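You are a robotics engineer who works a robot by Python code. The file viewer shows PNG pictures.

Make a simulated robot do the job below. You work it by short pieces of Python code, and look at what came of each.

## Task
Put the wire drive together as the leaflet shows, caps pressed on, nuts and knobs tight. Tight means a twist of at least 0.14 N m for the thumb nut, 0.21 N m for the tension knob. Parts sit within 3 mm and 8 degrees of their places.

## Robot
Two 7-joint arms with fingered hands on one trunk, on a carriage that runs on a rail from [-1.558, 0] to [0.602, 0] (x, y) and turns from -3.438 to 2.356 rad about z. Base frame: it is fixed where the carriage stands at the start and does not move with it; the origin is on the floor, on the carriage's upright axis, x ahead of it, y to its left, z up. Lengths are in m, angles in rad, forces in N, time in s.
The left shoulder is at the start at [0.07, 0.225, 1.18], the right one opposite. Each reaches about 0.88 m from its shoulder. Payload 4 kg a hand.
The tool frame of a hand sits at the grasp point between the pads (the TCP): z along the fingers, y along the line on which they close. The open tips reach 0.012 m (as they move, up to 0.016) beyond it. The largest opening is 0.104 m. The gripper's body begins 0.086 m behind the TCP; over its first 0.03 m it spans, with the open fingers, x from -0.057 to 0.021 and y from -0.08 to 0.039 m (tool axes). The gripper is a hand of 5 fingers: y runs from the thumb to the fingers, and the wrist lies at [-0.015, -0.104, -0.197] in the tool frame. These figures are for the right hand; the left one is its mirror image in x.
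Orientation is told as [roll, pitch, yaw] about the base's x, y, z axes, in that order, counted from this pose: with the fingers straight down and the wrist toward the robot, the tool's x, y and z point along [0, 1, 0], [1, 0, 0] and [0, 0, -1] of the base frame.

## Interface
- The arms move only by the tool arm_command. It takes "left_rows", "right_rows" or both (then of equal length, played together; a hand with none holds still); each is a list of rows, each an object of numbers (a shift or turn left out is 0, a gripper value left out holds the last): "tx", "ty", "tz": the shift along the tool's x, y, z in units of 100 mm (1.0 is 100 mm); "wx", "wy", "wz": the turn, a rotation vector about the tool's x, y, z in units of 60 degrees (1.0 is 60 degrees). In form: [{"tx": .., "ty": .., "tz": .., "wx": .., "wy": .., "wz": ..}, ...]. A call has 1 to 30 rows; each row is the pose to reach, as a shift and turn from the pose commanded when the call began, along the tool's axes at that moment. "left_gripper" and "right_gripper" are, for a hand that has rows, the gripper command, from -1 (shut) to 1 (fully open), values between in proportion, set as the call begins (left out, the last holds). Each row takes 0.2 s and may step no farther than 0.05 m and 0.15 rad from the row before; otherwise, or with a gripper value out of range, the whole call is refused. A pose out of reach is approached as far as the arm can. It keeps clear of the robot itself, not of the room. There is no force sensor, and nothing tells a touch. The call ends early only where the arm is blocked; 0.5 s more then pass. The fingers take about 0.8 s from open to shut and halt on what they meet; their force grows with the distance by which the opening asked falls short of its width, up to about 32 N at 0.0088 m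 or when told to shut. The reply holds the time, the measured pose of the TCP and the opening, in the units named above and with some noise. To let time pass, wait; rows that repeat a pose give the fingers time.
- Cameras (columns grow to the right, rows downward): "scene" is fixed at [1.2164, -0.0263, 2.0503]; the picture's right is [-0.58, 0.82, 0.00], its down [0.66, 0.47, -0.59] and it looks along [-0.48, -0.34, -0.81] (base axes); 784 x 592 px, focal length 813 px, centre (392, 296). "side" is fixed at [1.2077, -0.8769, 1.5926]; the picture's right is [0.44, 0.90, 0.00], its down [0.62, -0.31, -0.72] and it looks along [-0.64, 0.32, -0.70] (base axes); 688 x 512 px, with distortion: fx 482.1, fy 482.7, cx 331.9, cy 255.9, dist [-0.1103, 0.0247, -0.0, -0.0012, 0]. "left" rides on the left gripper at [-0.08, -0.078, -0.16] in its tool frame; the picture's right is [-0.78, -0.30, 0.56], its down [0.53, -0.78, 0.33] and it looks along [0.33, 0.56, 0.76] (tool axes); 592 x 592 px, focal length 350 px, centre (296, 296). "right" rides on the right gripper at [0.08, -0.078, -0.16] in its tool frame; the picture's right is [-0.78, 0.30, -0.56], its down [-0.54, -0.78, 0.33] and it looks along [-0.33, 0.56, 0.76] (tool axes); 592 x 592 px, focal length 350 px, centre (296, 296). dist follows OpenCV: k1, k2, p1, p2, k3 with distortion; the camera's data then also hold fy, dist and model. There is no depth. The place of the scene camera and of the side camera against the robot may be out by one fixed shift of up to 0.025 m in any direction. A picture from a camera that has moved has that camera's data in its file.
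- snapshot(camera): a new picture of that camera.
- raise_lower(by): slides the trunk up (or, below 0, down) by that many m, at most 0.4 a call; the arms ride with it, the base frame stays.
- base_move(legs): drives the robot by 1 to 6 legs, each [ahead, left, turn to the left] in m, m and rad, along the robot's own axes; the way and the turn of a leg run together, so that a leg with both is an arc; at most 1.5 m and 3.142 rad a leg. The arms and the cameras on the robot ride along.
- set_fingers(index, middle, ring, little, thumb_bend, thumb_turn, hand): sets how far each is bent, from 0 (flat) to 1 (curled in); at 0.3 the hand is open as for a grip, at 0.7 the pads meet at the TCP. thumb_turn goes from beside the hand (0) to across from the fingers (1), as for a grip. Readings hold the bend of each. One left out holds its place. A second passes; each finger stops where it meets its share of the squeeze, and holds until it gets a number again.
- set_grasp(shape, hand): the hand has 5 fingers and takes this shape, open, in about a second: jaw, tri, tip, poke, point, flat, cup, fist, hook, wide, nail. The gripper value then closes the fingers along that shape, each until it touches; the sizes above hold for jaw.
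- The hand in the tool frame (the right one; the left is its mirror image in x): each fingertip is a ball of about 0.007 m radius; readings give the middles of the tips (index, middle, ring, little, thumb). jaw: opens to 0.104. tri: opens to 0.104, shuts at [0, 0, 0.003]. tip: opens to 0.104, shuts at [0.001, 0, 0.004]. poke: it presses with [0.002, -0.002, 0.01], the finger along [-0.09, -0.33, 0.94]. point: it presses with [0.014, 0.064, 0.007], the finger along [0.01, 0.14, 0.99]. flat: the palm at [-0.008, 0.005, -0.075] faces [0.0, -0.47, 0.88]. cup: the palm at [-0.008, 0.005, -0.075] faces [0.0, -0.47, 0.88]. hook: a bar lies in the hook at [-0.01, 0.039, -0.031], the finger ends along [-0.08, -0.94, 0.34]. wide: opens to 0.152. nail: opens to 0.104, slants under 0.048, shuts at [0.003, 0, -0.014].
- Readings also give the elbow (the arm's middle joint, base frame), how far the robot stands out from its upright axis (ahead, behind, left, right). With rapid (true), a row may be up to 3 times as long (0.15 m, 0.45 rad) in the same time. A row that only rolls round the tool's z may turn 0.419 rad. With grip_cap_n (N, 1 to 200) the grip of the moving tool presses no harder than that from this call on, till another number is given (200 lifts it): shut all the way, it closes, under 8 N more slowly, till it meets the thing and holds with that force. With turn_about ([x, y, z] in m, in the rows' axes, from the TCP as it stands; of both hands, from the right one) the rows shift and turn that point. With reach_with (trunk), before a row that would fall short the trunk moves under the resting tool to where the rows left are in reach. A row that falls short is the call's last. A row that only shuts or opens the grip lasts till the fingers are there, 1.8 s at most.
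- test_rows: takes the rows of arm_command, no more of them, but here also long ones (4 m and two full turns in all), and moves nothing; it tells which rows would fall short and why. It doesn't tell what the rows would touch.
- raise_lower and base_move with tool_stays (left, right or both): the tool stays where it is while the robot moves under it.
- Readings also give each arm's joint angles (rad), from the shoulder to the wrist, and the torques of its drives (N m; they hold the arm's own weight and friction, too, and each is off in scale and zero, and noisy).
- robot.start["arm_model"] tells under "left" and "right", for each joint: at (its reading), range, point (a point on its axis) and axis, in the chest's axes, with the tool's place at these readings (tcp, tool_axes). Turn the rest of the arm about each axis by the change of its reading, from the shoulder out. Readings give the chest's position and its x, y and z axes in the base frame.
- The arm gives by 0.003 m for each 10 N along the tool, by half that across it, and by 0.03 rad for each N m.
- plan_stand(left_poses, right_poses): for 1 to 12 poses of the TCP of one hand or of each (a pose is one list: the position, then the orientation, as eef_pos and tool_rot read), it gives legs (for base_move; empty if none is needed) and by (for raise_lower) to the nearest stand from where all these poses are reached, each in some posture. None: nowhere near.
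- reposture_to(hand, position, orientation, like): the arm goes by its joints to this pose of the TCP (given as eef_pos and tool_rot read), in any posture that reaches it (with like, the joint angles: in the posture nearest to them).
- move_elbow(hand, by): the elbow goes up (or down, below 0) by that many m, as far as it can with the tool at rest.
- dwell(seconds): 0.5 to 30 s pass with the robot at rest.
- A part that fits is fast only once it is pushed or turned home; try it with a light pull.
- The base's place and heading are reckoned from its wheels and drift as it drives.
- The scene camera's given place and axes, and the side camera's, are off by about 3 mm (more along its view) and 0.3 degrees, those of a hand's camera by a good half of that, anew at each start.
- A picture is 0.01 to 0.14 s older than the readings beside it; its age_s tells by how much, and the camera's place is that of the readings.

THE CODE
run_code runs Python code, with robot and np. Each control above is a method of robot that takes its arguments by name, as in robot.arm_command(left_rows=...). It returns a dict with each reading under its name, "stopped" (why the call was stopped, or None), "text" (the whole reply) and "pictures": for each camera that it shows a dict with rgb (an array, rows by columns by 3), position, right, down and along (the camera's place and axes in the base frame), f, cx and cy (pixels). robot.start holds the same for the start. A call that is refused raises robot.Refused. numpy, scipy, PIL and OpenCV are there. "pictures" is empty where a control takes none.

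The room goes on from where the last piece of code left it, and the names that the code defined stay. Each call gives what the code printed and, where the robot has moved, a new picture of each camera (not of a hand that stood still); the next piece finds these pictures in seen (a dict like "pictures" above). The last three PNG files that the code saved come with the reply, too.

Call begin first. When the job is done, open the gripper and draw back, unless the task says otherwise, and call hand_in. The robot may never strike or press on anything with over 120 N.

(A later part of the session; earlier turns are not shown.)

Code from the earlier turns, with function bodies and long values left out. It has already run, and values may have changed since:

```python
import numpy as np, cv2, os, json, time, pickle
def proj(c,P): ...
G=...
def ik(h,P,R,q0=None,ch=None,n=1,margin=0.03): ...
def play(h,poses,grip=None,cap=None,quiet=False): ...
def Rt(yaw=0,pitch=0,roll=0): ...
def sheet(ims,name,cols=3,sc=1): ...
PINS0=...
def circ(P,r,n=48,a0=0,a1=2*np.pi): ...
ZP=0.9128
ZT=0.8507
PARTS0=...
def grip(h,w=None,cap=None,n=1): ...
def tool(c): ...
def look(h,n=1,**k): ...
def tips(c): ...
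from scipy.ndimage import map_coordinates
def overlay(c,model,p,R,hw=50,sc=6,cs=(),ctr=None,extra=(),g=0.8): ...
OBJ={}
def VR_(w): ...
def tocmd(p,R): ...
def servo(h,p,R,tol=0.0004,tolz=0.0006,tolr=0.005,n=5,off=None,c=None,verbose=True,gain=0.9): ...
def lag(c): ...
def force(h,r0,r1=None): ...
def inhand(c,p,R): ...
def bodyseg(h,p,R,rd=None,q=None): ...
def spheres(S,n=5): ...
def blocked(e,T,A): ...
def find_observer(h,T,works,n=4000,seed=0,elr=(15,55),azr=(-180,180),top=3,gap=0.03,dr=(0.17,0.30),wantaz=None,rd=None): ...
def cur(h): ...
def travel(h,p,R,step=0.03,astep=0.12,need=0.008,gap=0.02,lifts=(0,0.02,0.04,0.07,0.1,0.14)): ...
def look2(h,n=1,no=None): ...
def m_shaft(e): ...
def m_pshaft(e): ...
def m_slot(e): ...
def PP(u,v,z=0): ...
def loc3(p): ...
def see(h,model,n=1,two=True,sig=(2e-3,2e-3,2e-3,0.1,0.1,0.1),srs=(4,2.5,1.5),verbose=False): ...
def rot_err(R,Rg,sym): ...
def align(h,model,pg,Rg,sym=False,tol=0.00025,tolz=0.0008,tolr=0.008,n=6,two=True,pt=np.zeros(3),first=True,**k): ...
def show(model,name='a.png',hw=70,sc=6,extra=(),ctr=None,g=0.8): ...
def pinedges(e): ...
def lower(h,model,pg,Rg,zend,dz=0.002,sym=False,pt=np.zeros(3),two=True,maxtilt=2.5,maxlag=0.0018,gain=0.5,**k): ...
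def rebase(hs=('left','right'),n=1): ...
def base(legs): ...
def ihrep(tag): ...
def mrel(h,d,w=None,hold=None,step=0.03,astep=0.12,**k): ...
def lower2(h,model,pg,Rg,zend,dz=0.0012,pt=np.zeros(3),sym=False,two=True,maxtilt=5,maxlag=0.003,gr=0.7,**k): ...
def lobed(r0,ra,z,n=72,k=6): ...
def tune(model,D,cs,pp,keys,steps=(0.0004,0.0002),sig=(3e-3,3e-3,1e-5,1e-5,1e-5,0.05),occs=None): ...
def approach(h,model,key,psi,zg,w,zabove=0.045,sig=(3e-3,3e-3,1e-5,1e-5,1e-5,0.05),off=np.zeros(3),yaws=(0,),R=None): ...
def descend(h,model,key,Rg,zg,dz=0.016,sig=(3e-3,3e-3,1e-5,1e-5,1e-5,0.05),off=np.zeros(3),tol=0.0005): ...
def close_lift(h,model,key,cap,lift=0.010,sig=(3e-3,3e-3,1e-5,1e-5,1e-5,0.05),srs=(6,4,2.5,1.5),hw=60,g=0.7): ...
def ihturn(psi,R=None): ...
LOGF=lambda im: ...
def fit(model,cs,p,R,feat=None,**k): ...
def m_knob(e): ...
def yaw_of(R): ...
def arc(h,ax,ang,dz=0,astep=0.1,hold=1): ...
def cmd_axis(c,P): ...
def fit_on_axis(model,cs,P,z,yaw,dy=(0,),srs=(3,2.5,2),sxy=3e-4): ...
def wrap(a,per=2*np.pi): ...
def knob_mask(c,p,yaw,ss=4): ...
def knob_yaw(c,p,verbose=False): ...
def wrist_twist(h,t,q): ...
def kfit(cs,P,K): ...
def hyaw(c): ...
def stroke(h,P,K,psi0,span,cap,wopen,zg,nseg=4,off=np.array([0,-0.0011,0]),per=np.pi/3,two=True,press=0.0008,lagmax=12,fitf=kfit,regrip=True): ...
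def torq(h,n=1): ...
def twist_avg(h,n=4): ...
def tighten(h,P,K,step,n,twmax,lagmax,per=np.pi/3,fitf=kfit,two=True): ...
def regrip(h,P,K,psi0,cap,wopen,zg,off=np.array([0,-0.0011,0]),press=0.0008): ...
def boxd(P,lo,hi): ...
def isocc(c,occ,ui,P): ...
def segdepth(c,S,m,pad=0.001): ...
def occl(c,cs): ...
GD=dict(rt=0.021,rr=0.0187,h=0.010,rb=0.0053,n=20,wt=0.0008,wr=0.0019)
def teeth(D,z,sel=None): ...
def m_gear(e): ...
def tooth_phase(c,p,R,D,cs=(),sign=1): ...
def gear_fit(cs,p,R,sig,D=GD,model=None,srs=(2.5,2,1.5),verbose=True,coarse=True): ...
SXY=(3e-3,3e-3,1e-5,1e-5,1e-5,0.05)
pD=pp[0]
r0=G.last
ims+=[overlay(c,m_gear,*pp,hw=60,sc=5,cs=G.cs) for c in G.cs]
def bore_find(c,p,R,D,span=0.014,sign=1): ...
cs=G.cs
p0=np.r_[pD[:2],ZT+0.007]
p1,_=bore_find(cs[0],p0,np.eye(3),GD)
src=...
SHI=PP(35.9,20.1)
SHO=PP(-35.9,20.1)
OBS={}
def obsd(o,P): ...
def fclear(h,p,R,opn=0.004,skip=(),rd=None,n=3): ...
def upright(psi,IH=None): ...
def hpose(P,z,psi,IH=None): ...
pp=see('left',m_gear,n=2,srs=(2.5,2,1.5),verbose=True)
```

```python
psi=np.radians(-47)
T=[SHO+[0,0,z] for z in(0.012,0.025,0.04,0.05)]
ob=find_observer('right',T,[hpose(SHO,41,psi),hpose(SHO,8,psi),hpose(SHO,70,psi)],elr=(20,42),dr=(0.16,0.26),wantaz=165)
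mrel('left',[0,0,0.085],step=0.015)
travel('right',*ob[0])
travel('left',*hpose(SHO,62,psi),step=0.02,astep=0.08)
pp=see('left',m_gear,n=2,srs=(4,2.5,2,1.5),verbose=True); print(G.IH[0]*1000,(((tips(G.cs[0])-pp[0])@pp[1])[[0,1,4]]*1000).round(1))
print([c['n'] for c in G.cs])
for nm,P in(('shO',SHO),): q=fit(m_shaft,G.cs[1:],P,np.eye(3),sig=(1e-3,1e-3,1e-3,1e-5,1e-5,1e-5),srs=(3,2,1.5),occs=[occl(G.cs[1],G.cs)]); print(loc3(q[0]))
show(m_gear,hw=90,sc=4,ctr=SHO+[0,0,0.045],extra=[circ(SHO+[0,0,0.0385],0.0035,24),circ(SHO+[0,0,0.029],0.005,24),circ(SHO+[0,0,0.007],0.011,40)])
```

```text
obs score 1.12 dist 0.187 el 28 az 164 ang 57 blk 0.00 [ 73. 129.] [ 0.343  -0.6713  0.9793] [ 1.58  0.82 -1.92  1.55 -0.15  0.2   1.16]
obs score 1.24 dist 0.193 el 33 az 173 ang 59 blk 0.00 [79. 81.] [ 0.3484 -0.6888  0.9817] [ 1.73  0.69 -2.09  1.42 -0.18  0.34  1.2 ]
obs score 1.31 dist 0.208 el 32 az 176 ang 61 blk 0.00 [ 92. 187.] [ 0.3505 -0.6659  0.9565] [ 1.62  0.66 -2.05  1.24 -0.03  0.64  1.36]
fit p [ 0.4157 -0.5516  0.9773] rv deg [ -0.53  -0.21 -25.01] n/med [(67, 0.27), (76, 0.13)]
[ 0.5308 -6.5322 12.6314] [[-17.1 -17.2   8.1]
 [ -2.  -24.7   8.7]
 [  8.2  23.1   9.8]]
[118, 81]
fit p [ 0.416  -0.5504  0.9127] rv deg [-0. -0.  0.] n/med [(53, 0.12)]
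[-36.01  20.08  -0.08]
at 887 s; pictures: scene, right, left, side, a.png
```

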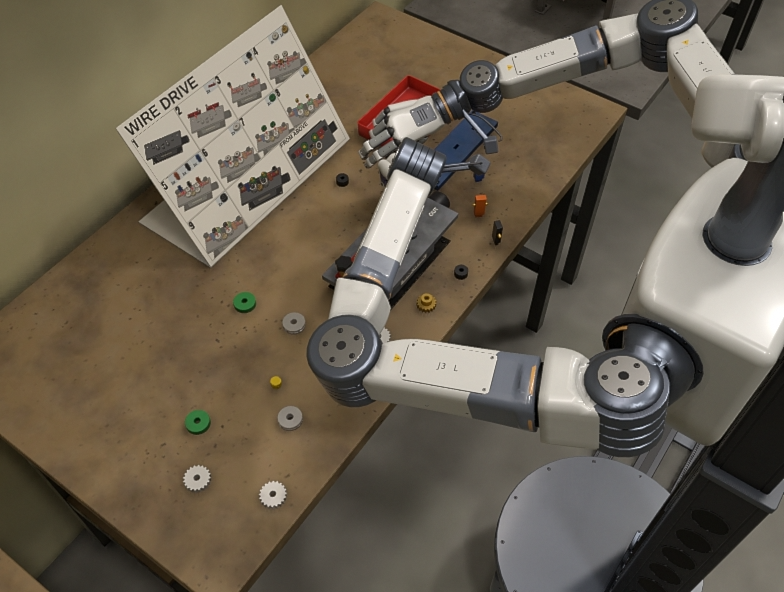

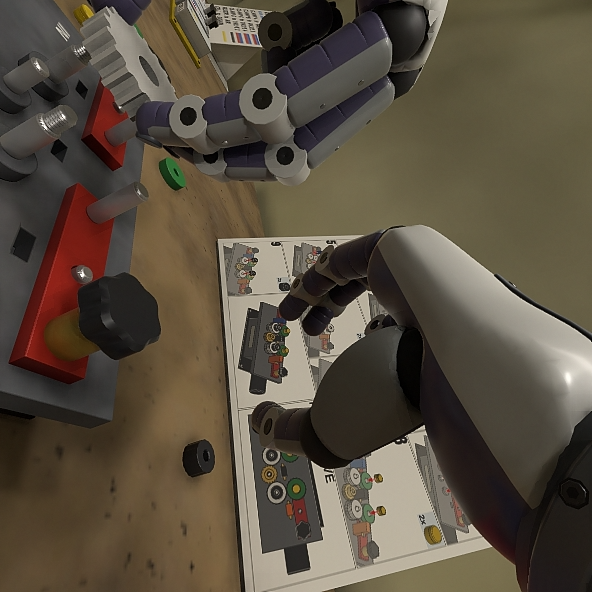

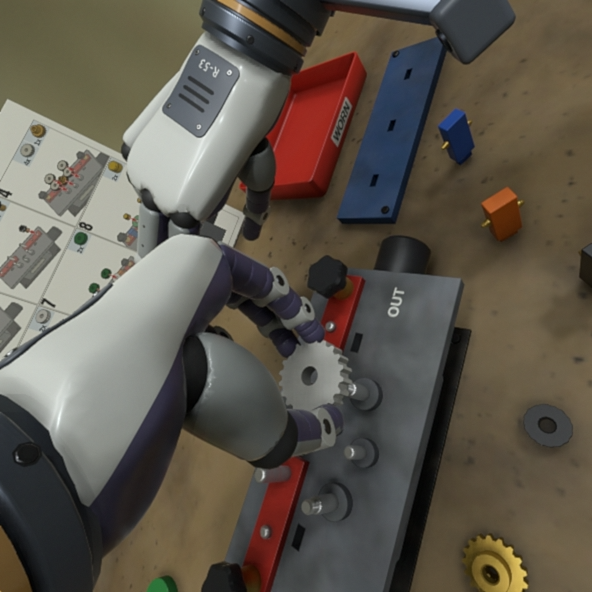

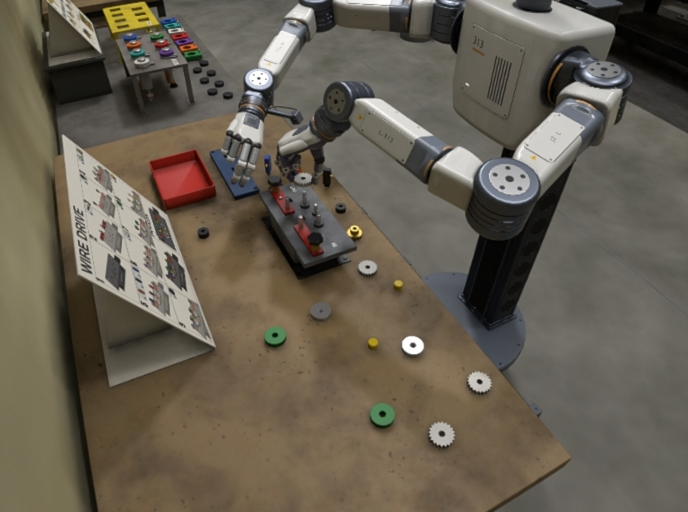

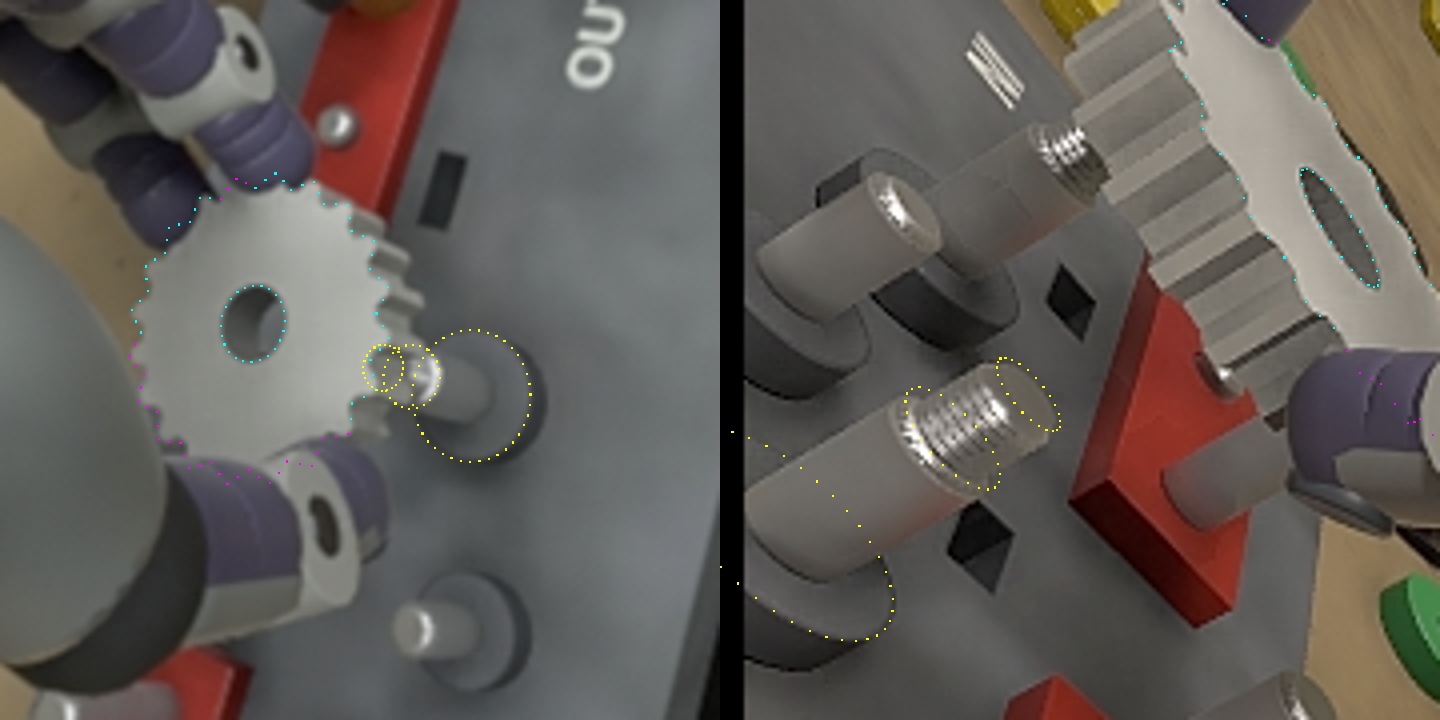

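```python
def pinocc(P,z1,r=0.005,z0=0.01): return [(P+[0,0,z0],P+[0,0,z1-r*0.6],r)]
KG=dict(srs=(3,2,1.5))
G.occS=pinocc(SHO,0.0385)
ok=align('left',m_gear,SHO+[0,0,0.041],np.eye(3),sym=True,first=False,tol=0.0004,tolz=0.001,tolr=0.012,**KG) if False else None
pt=G.pp[0]; mrel('left',SHO+[0,0,0.042]-pt,step=0.006)
ok=align('left',m_gear,SHO+[0,0,0.0415],np.eye(3),sym=True,tol=0.0004,tolz=0.0012,tolr=0.012,**KG); print(ok)
if ok:
    r=lower('left',m_gear,SHO,np.eye(3),30.5,dz=0.003,sym=True,maxlag=0.0015,gain=0.7,**KG); print(r)
    if r=='down': r=lower('left',m_gear,SHO,np.eye(3),24,dz=0.0015,sym=True,maxlag=0.0015,gain=0.7,**KG); print(r)
show(m_gear,hw=80,sc=4,ctr=G.pp[0]+[0,0,0.005])
```

```text
at [-36.24  18.72  42.54] err [-0.34 -1.38  1.04] deg [-0.3   0.08 -0.  ] [(68, 0.26), (75, 0.14)] w 0.0275
  at [-36.    20.55  41.22] err [-0.1   0.45 -0.28] deg [-0.35  0.04 -0.  ] [(68, 0.27), (76, 0.17)] w 0.0275
  at [-35.64  19.13  40.81] err [ 0.26 -0.97 -0.69] deg [-0.38  0.02 -0.  ] [(69, 0.26), (76, 0.19)] w 0.0275
  at [-36.18  20.27  41.24] err [-0.28  0.17 -0.26] deg [-0.43  0.08 -0.  ] [(69, 0.22), (76, 0.18)] w 0.0275
True
  at [-35.16  19.44  38.51] lag 0.27 deg [-0.38  0.12 -0.  ] [(68, 0.24), (76, 0.13)] w 0.0275 F [-0.8 -0.4 -0.4]
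  at [-35.3   20.73  35.89] lag 0.66 deg [-0.34  0.18 -0.  ] [(69, 0.21), (76, 0.17)] w 0.0275 F [-0.6 -0.1 -0.1]
  at [-35.73  20.21  32.53] lag 0.29 deg [-0.45  0.21 -0.  ] [(70, 0.21), (79, 0.2)] w 0.0275 F [-0.8 -0.7 -0.6]
  at [-35.78  20.57  31.31] lag 0.81 deg [-0.49  0.13 -0.  ] [(70, 0.25), (78, 0.18)] w 0.0275 F [-1.1 -0.1 -0.1]
down
  at [-36.24  19.47  29.23] lag -0.58 deg [-0.31  0.12 -0.  ] [(69, 0.2), (73, 0.19)] w 0.0275 F [ 0.2 -0.2  0. ]
  at [-35.65  20.03  27.97] lag -0.33 deg [-0.34  0.19 -0.  ] [(59, 0.24), (72, 0.23)] w 0.0275 F [ 0.9  0.3 -0.1]
  at [-35.91  19.48  26.54] lag -0.27 deg [-0.05  0.3  -0.  ] [(55, 0.23), (67, 0.22)] w 0.0275 F [0.5 0.1 0.2]
  at [-35.83  19.9   24.8 ] lag -0.50 deg [-0.41  0.26 -0.  ] [(53, 0.29), (67, 0.22)] w 0.0275 F [0.5 0.1 0.2]
  at [-35.64  20.2   23.67] lag -0.33 deg [-1.61 -1.15  0.  ] [(50, 0.26), (62, 0.23)] w 0.0273 F [-0.1  0.9 -1. ]
down
at 895 s; pictures: scene, left, side, a.png
```

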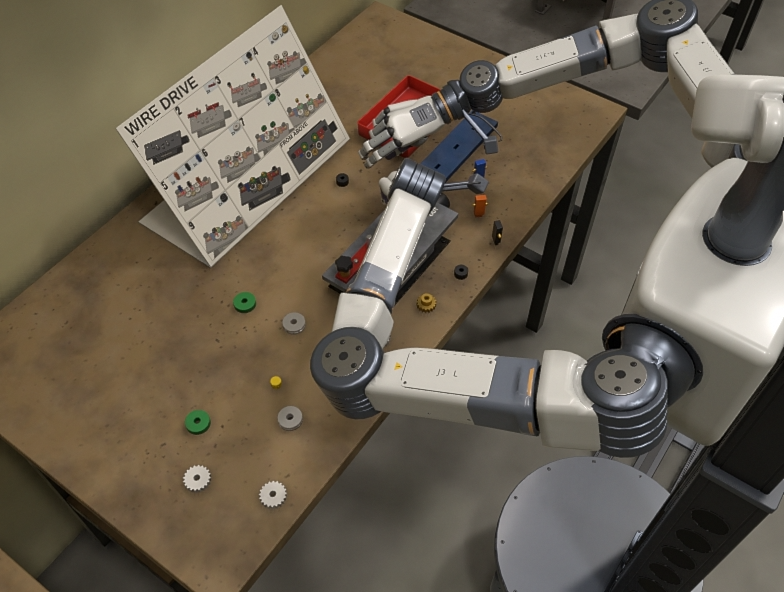

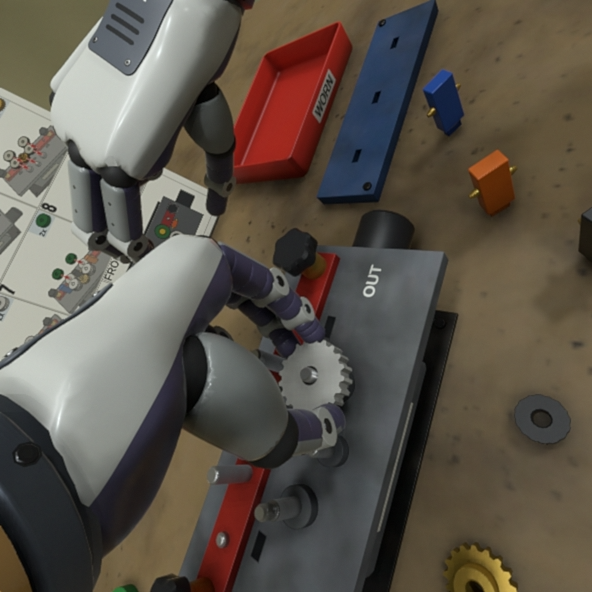

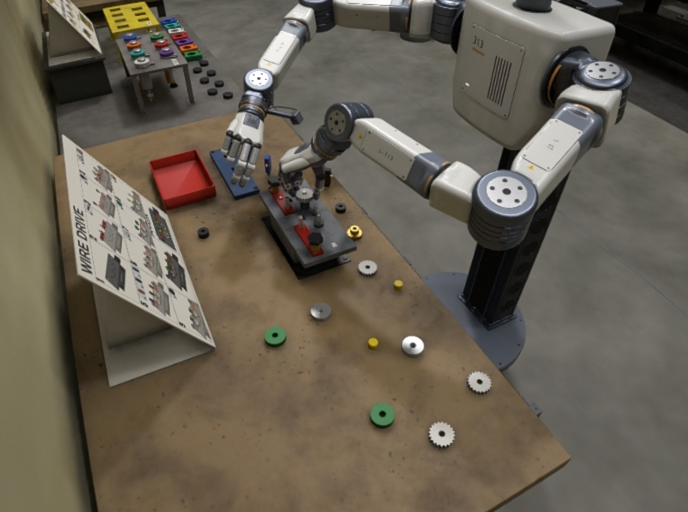

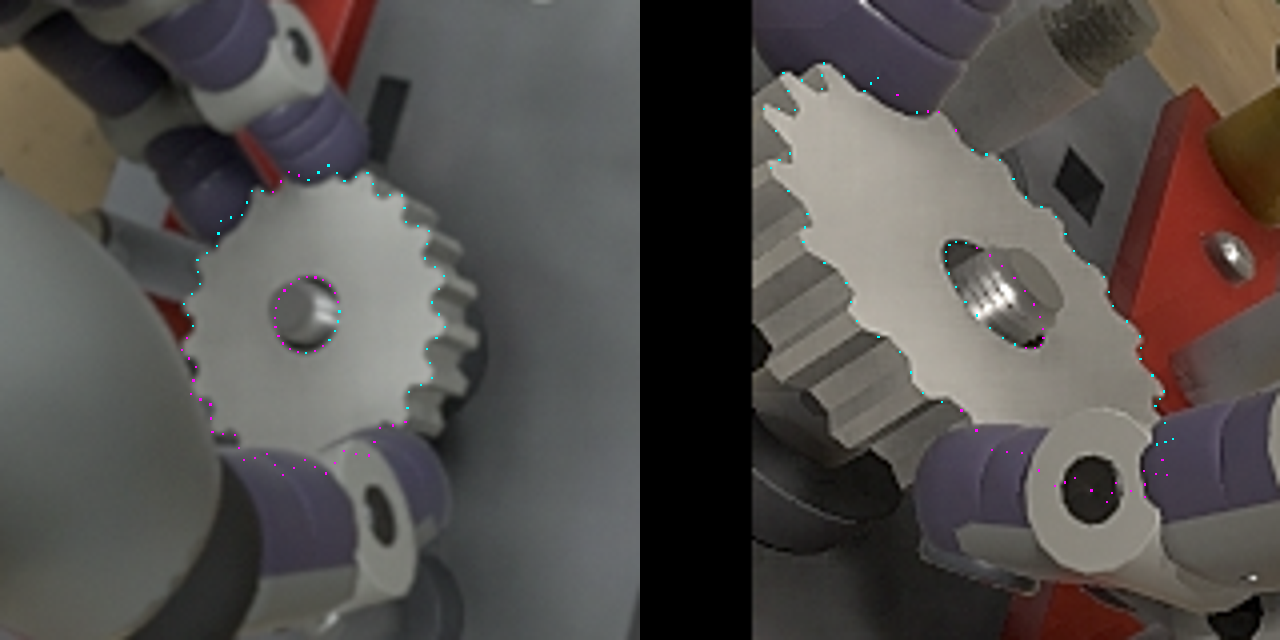

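```python
r=lower('left',m_gear,SHO,np.eye(3),8.0,dz=0.004,sym=True,maxlag=0.002,maxtilt=3,gain=0.4,**KG); print(r)
if r=='down':
    grip('left',G.last['left_gripper_width']+0.012); print(G.last['left_fingertips'])
    cs=list(look2('left',2)); pp=gear_fit(cs,SHO+[0,0,0.007],G.pp[1],(5e-4,5e-4,2e-3,0.03,0.03,0.2),coarse=False); print(loc3(pp[0]))
show(m_gear,hw=80,sc=4,ctr=G.pp[0]+[0,0,0.005])
```

```text
at [-35.89  20.27  19.77] lag 0.10 deg [-1.66 -1.46  0.  ] [(51, 0.19), (47, 0.25)] w 0.0273 F [-1.3  0.1 -1.1]
  at [-36.18  20.42  15.44] lag -0.23 deg [-0.18  0.64 -0.  ] [(51, 0.19), (40, 0.21)] w 0.0283 F [ 0.4 -0.7  0.8]
  at [-36.22  20.46  12.12] lag 0.45 deg [-0.22  0.67 -0.  ] [(50, 0.26), (34, 0.21)] w 0.0283 F [-0.1  0.5  0.3]
  at [-36.42  20.37   8.84] lag 0.84 deg [-0.25  0.36 -0.  ] [(51, 0.26), (31, 0.18)] w 0.0283 F [-0.3 -1.   0.1]
down
[[-0.0084, 0.0274, 0.0039], [0.0082, 0.027, 0.0038], [0.0248, -0.0067, -0.0567], [0.0361, -0.0084, -0.0642], [-0.0001, -0.0308, 0.0039]]
fit p [ 0.4155 -0.5508  0.9204] rv deg [ -0.17   0.5  -25.05] n/med [(48, 0.28), (54, 0.33)]
[-36.46  19.72   7.58]
at 900 s; pictures: scene, left, side, a.png
```

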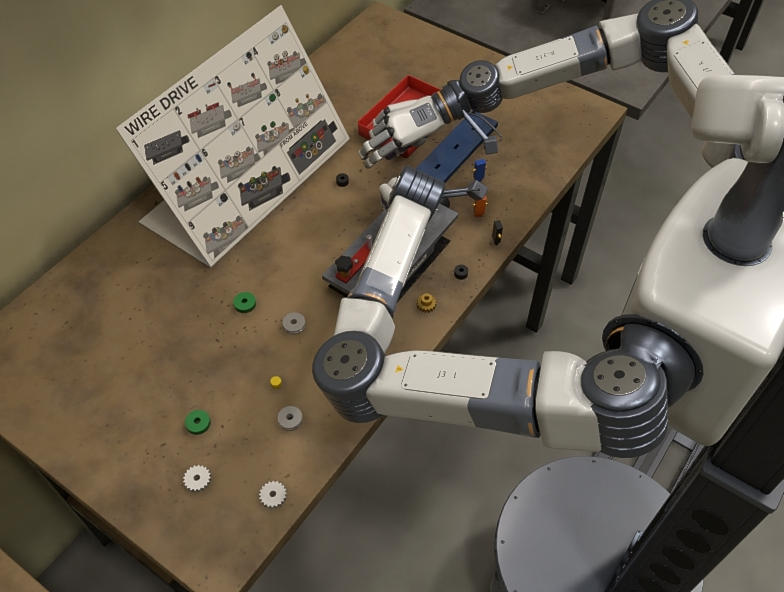

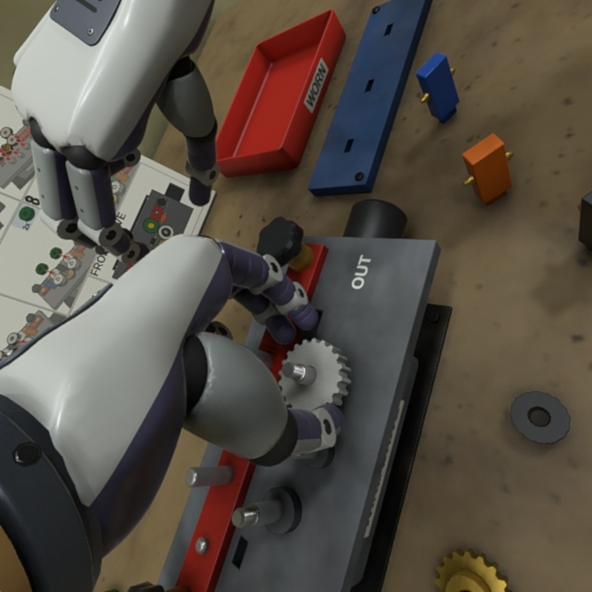

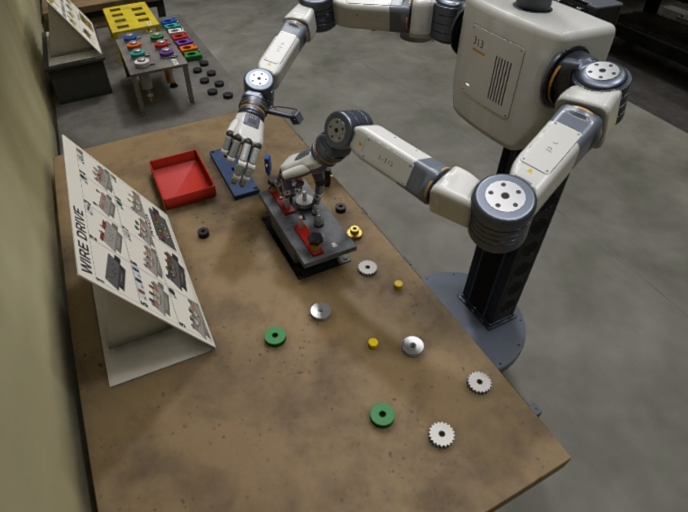

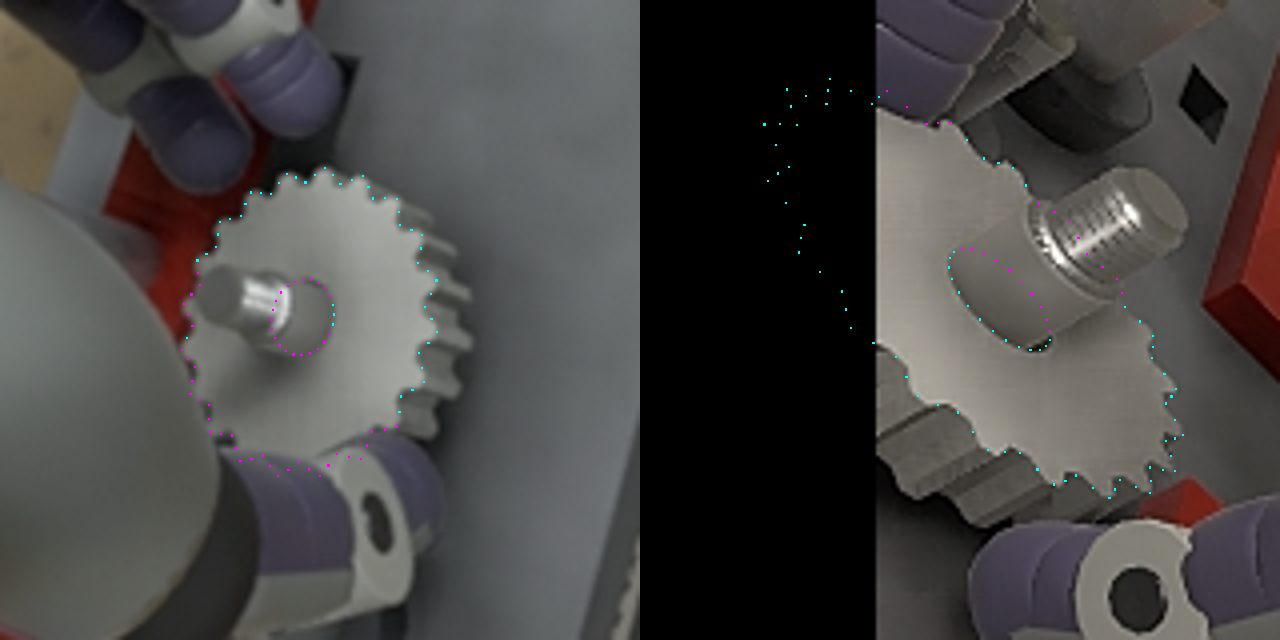

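```python
mrel('left',cur('left')[1]@[0,-0.002,0]); mrel('left',[0,0,0.06],step=0.012)
cs=list(look2('left',2)); pp=gear_fit(cs,SHO+[0,0,0.007],G.pp[1],(5e-4,5e-4,2e-3,0.03,0.03,0.2),coarse=False); print('gear on OUT shaft',loc3(pp[0]))
OBS['gSO']=('c',-35.9,20.1,20,7,17.3); PINS0.append((-0.036,0.02,0.023,0.018)); OBS['plate']=('b',-130,-54.5,-62,130,61.5,0)
G.occS=[]
src='''
def part_fit(cs,p,R,D,model,sig,find=0,verbose=True):
    if find: p,sc=bore_find(cs[0],p,R,D,span=find,sign=D.get('sign',1))
    if 'n' in D: return gear_fit(cs,p,R,sig,D=D,model=model,verbose=verbose)
    pp=fit(model,cs,p,R,sig=tuple(sig[:5])+(1e-5,),srs=(5,3,2,1.5),verbose=verbose); G.cs=cs; G.pp=pp; return pp
def hover(h,key,D,model,psi,w,pitch=0.01,za=0.085,find=0.006,roll=0):
    p,Ro=OBJ.get(key,(PARTS0[key],np.eye(3))); Rg=Rt(psi,pitch,roll)
    if abs(G.last[h+'_gripper_width']-w)>0.0015: grip(h,w)
    travel(h,p+[0,0,za],Rg,step=0.025); c=look(h,2); pp=part_fit([c],p,Ro,D,model,SXY,find=find); print('moved by',((pp[0]-p)*1000).round(1),'n',c['n'])
    if np.linalg.norm(pp[0]-p)>0.006 or G.fitq[0][0]<25 or G.fitq[0][1]>0.55: raise RuntimeError('part not where expected')
    OBJ[key]=pp; G.Rg=Rg; return Rg
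def take(h,key,D,model,zg,cap,off=np.array([0,-0.0008,0]),lift=(0,0,0.01),zpre=0.018,tolz=0.0003):
    p,Ro=OBJ[key]; Rg=G.Rg; pt,R_=tool(G.cs[0]); e=p+[0,0,zg+zpre]-(pt+R_@off)
    mrel(h,[e[0],e[1],0],hold=0); mrel(h,[0,0,e[2]],step=0.012)
    c=servo(h,p+[0,0,zg+zpre],Rg,tol=0.0008,tolz=0.002,tolr=0.012,n=2,off=off)
    pp=part_fit([c],p,Ro,D,model,SXY)
    if np.linalg.norm(pp[0]-p)>0.002: raise RuntimeError('part not where expected')
    p,Ro=OBJ[key]=pp; pt,R_=tool(c); mrel(h,p+[0,0,zg+0.0005]-(pt+R_@off),step=0.005)
    c=servo(h,p+[0,0,zg],Rg,tol=0.001,tolz=tolz,tolr=0.015,n=4,off=off)
    grip(h,None,cap=cap); play(h,[G.cmd[h]]*3); c=look(h,2); pp=part_fit([c],p,Ro,D,model,SXY[:5]+(0.2,),find=0.009); G.IH=inhand(c,*pp)
    print('shut',G.last[h+'_gripper_width'],'in hand',(G.IH[0]*1000).round(2),((tips(c)-pp[0])[[0,1,4],2]*1000).round(1)); ims=[overlay(c,model,*pp,hw=60,sc=5)]
    mrel(h,lift,step=0.003); pp=see(h,model,n=2,two=False,srs=(4,2.5,2,1.5),sig=(1.5e-3,1.5e-3,1.5e-3,0.05,0.05,0.05 if 'n' in D else 1e-5),verbose=True)
    print('lifted %.1f'%((pp[0][2]-ZT)*1000),G.last[h+'_gripper_width'],'in hand',(G.IH[0]*1000).round(2)); ims+=[overlay(G.cs[0],model,*pp,hw=60,sc=5)]; sheet(ims,'a.png')
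'''
open('lib27.py','w').write(src); exec(src)
grip('left',0.045)
pC=PARTS0['gearC']
for d in(0,10,20,30,40):
    R=Rt(np.radians(d),0.01); e,q=ik('left',*tocmd(pC+[0,0,0.013],R))[0]; print(d,round(e,4),q.round(2),fclear('left',pC+[0,0,0.013],R,opn=0,n=1))
hover('left','gearC',GD,m_gear,np.radians(22),0.045,za=0.13); show(m_gear,hw=50,sc=6)
```

```text
fit p [ 0.416  -0.5504  0.9204] rv deg [ -0.18   0.34 -25.93] n/med [(70, 0.16), (58, 0.21)]
gear on OUT shaft [-35.97  20.11   7.55]
0 0.0 [ 0.97  0.79 -1.37  2.12  0.47 -1.4   1.33] [('plate', 1.0)]
10 0.0 [ 0.97  0.74 -1.37  2.11  0.44 -1.55  1.48] [('plate', 7.8)]
20 0.0 [ 0.97  0.68 -1.36  2.08  0.42 -1.69  1.63] [('plate', 13.3)]
30 0.0001 [ 1.05  0.63 -1.45  2.05  0.48 -1.79  1.83] [('plate', 18.7)]
40 0.0001 [ 1.06  0.57 -1.45  2.    0.52 -1.9   1.98] [('plate', 23.9)]
fit p [ 0.5996 -0.4909  0.8507] rv deg [-0.    0.    7.41] n/med [(104, 0.1)]
moved by [-1.6  2.3 -0. ] n 119
at 906 s; pictures: scene, left, side, a.png
```

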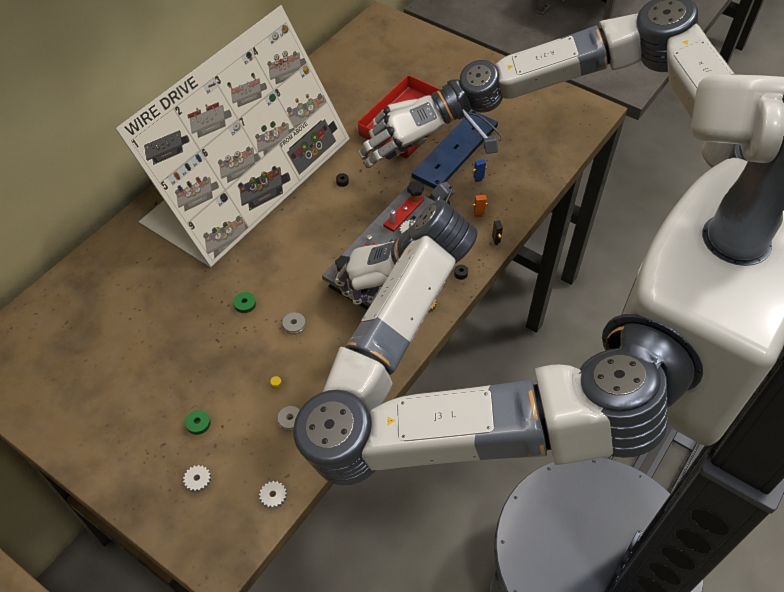

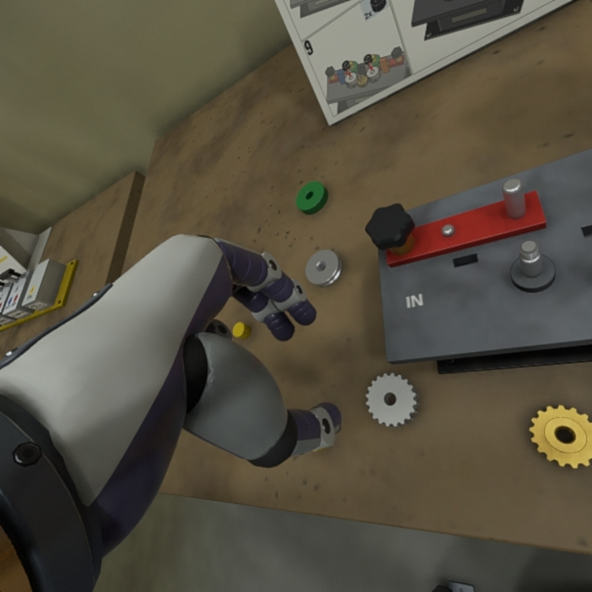

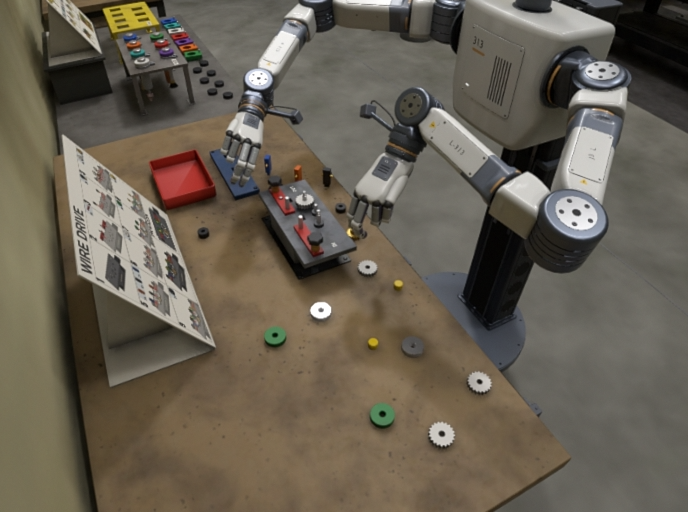

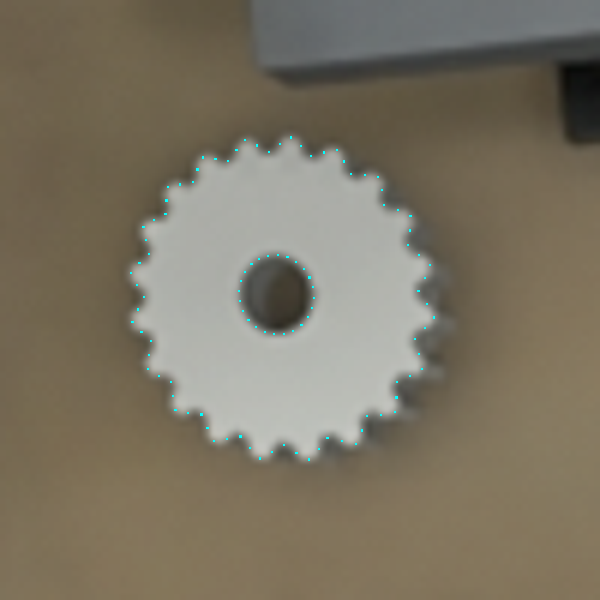

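```python
take('left','gearC',GD,m_gear,0.0127,6,lift=(0.001,0.001,0.01))
```

```text
servo left it 1 err mm [-0.45 -0.3   0.19] mrad [-1.1 -3.   1.7]
fit p [ 0.5997 -0.4909  0.8507] rv deg [0.   0.   7.32] n/med [(86, 0.17)]
servo left it 1 err mm [-0.    0.06  0.28] mrad [-0.7 -3.3  2.1]
fit p [ 0.5992 -0.4907  0.8507] rv deg [0.   0.   8.91] n/med [(69, 0.16)]
shut 0.0317 in hand [-0.24 -1.19 12.78] [8.6 8.6 9.9]
fit p [ 0.6008 -0.4895  0.8593] rv deg [ 1.42 -0.13  7.52] n/med [(67, 0.15)]
lifted 8.6 0.0318 in hand [ 0.37 -1.2  13.03]
at 914 s; pictures: scene, left, side, a.png
```

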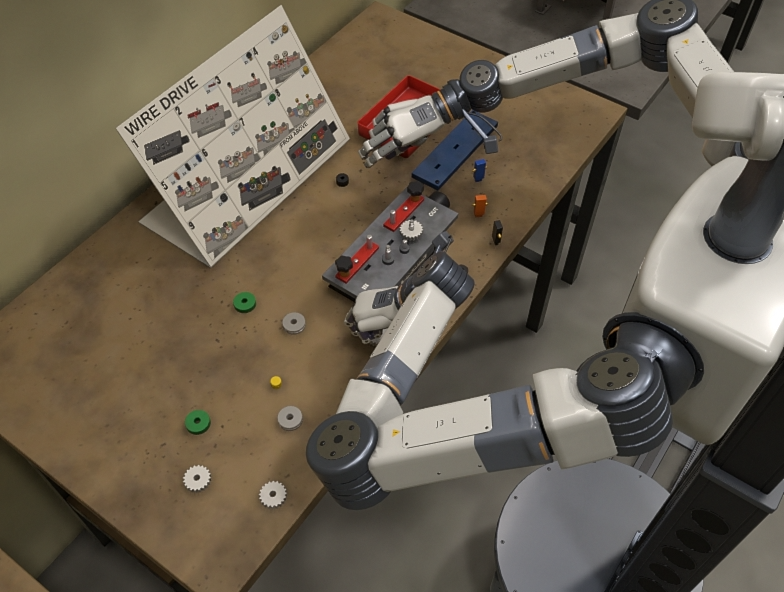

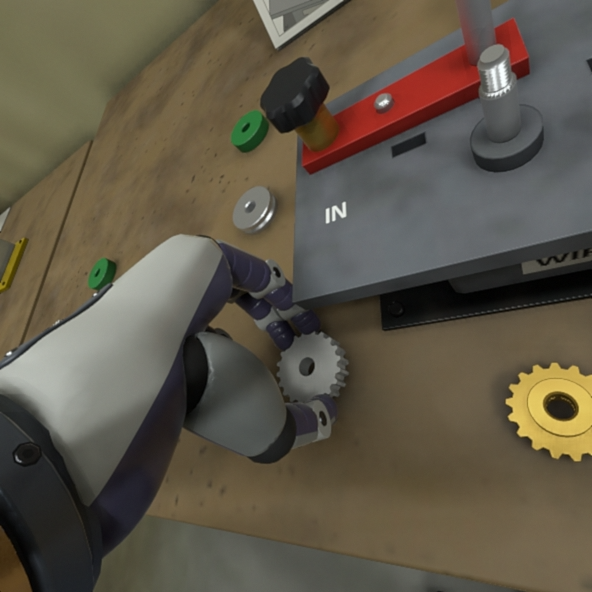

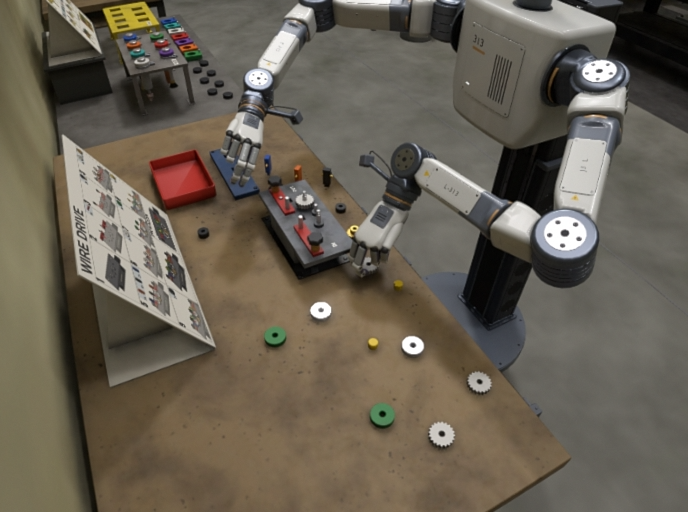

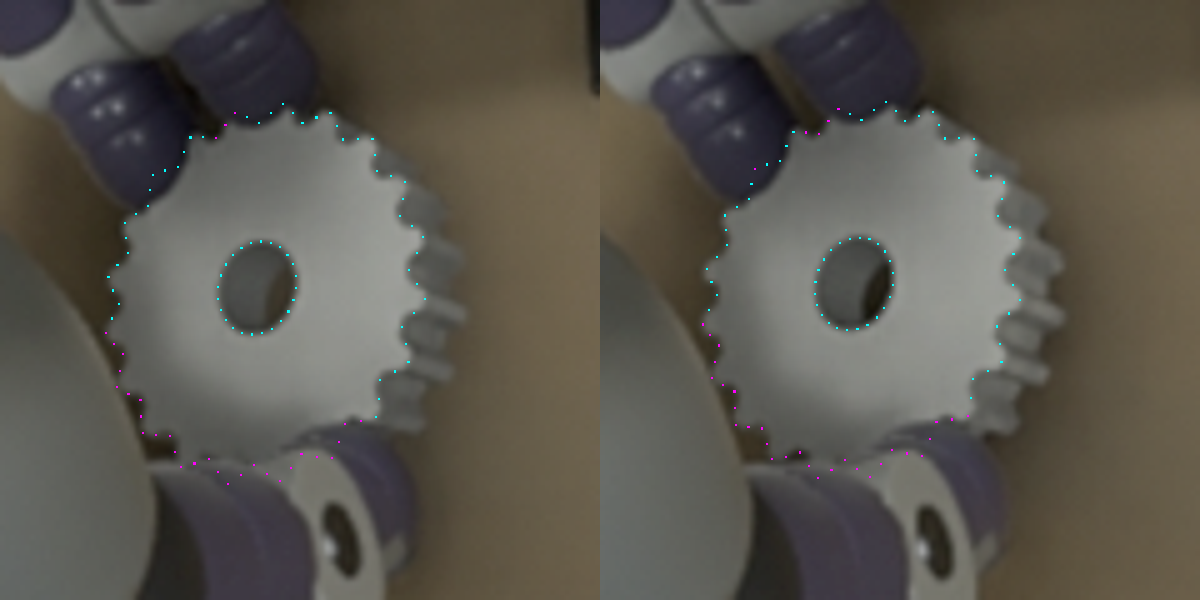

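```python
src='''
def scan_psi(h,P,z,degs,opn=0.005,skip=('plate','bossI','bossO')):
    for d in degs:
        p,R=hpose(P,z,np.radians(d)); e,q=ik(h,*tocmd(p,R))[0]; print(d,round(e,4),q.round(2),fclear(h,p,R,opn=opn,skip=skip))
def setup(h,P,psi,ztop,zend,wantaz=None,elr=(20,42),zc=64,keep=False,zs=None):
    o='left' if h=='right' else 'right'
    if not keep:
        T=[P+[0,0,z/1000] for z in (zs or (zend+5,ztop,ztop+12))]; T+=[T[0]+[0.018*np.cos(a),0.018*np.sin(a),0] for a in psi+np.array([0,np.pi])]
        ob=find_observer(o,T,[hpose(P,ztop+2,psi),hpose(P,zend,psi),hpose(P,zc+5,psi)],elr=elr,dr=(0.16,0.28),wantaz=wantaz,top=1); travel(o,*ob[0])
    travel(h,*hpose(P,zc,psi),step=0.02,astep=0.08)
def over(h,model,P,z,tol=0.0004,**k):
    mrel(h,np.r_[(P-G.pp[0])[:2],0],step=0.006,hold=0); mrel(h,[0,0,ZP+z/1000+0.0005-G.pp[0][2]],step=0.006)
    return align(h,model,P+[0,0,z/1000],np.eye(3),sym=True,tol=tol,tolz=0.0012,tolr=0.012,n=8,**k)
def let_go(h,dw=0.012,up=0.06):
    grip(h,G.last[h+'_gripper_width']+dw); e=np.array(G.last[h+'_fingertips']); d=G.IH[0][1]-(e[0,1]+e[4,1])/2
    if abs(d)>0.0015: mrel(h,cur(h)[1]@[0,d*0.7,0])
    mrel(h,[0,0,up],step=0.012)
'''
open('lib28.py','w').write(src); exec(src)
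mrel('left',[0.006,0.004,0.03],step=0.01,hold=0); mrel('left',[0,0,0.09],step=0.015)
see('left',m_gear,two=False,verbose=True,sig=(1e-3,1e-3,1e-3,0.03,0.03,0.05),**KG)
scan_psi('left',SHI,8.5,(-65,-60,-55,-50,-45,-40))
psi=np.radians(-52); setup('left',SHI,psi,38.5,8.5,wantaz=150)
pp=see('left',m_gear,n=2,srs=(4,2.5,2,1.5),verbose=True); print(G.IH[0]*1000,(((tips(G.cs[0])-pp[0])@pp[1])[[0,1,4]]*1000).round(1),[c['n'] for c in G.cs])
show(m_gear,hw=90,sc=4,ctr=SHI+[0,0,0.045],extra=[circ(SHI+[0,0,0.0385],0.0035,24),circ(SHI+[0,0,0.029],0.005,24),circ(SHI+[0,0,0.0075],0.011,40)])
```

```text
fit p [ 0.6062 -0.4847  0.9794] rv deg [1.26 0.23 7.85] n/med [(69, 0.13)]
-65 0.0 [ 1.13  0.57 -1.2   1.7   1.29 -1.06 -0.12] [('pshaft', 3.6), ('pboss', 6.0), ('gSO', 9.5)]
-60 0.0 [ 1.17  0.59 -1.26  1.74  1.24 -1.02  0.03] [('pshaft', 6.0), ('pboss', 7.2), ('armI', 8.3)]
-55 0.0 [ 1.2   0.6  -1.31  1.77  1.17 -1.    0.18] [('armI', 7.0), ('pshaft', 8.1), ('pboss', 8.4)]
-50 0.0 [ 1.24  0.61 -1.37  1.8   1.1  -0.99  0.33] [('armI', 5.6), ('pboss', 9.8), ('pshaft', 10.1)]
-45 0.0 [ 1.26  0.61 -1.41  1.82  1.03 -1.    0.48] [('armI', 4.5), ('apinI', 8.0), ('shaftI', 11.2)]
-40 0.0 [ 1.28  0.6  -1.43  1.85  0.96 -1.03  0.62] [('armI', 3.9), ('apinI', 4.9), ('shaftI', 11.2)]
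obs score 1.54 dist 0.263 el 27 az 149 ang 55 blk 0.00 [147. 188.] [ 0.3599 -0.6002  0.9973] [ 1.83  0.87 -2.16  1.89 -0.14 -0.07  1.29]
fit p [ 0.4879 -0.5525  0.9798] rv deg [ -0.92  -0.2  -66.09] n/med [(69, 0.2), (77, 0.11)]
[ 0.1863 -1.5288 12.8203] [[ -2.8 -24.4   9.5]
 [ 13.2 -21.    9.3]
 [ -6.   23.5  10. ]] [143, 101]
at 922 s; pictures: scene, right, left, side, a.png
```

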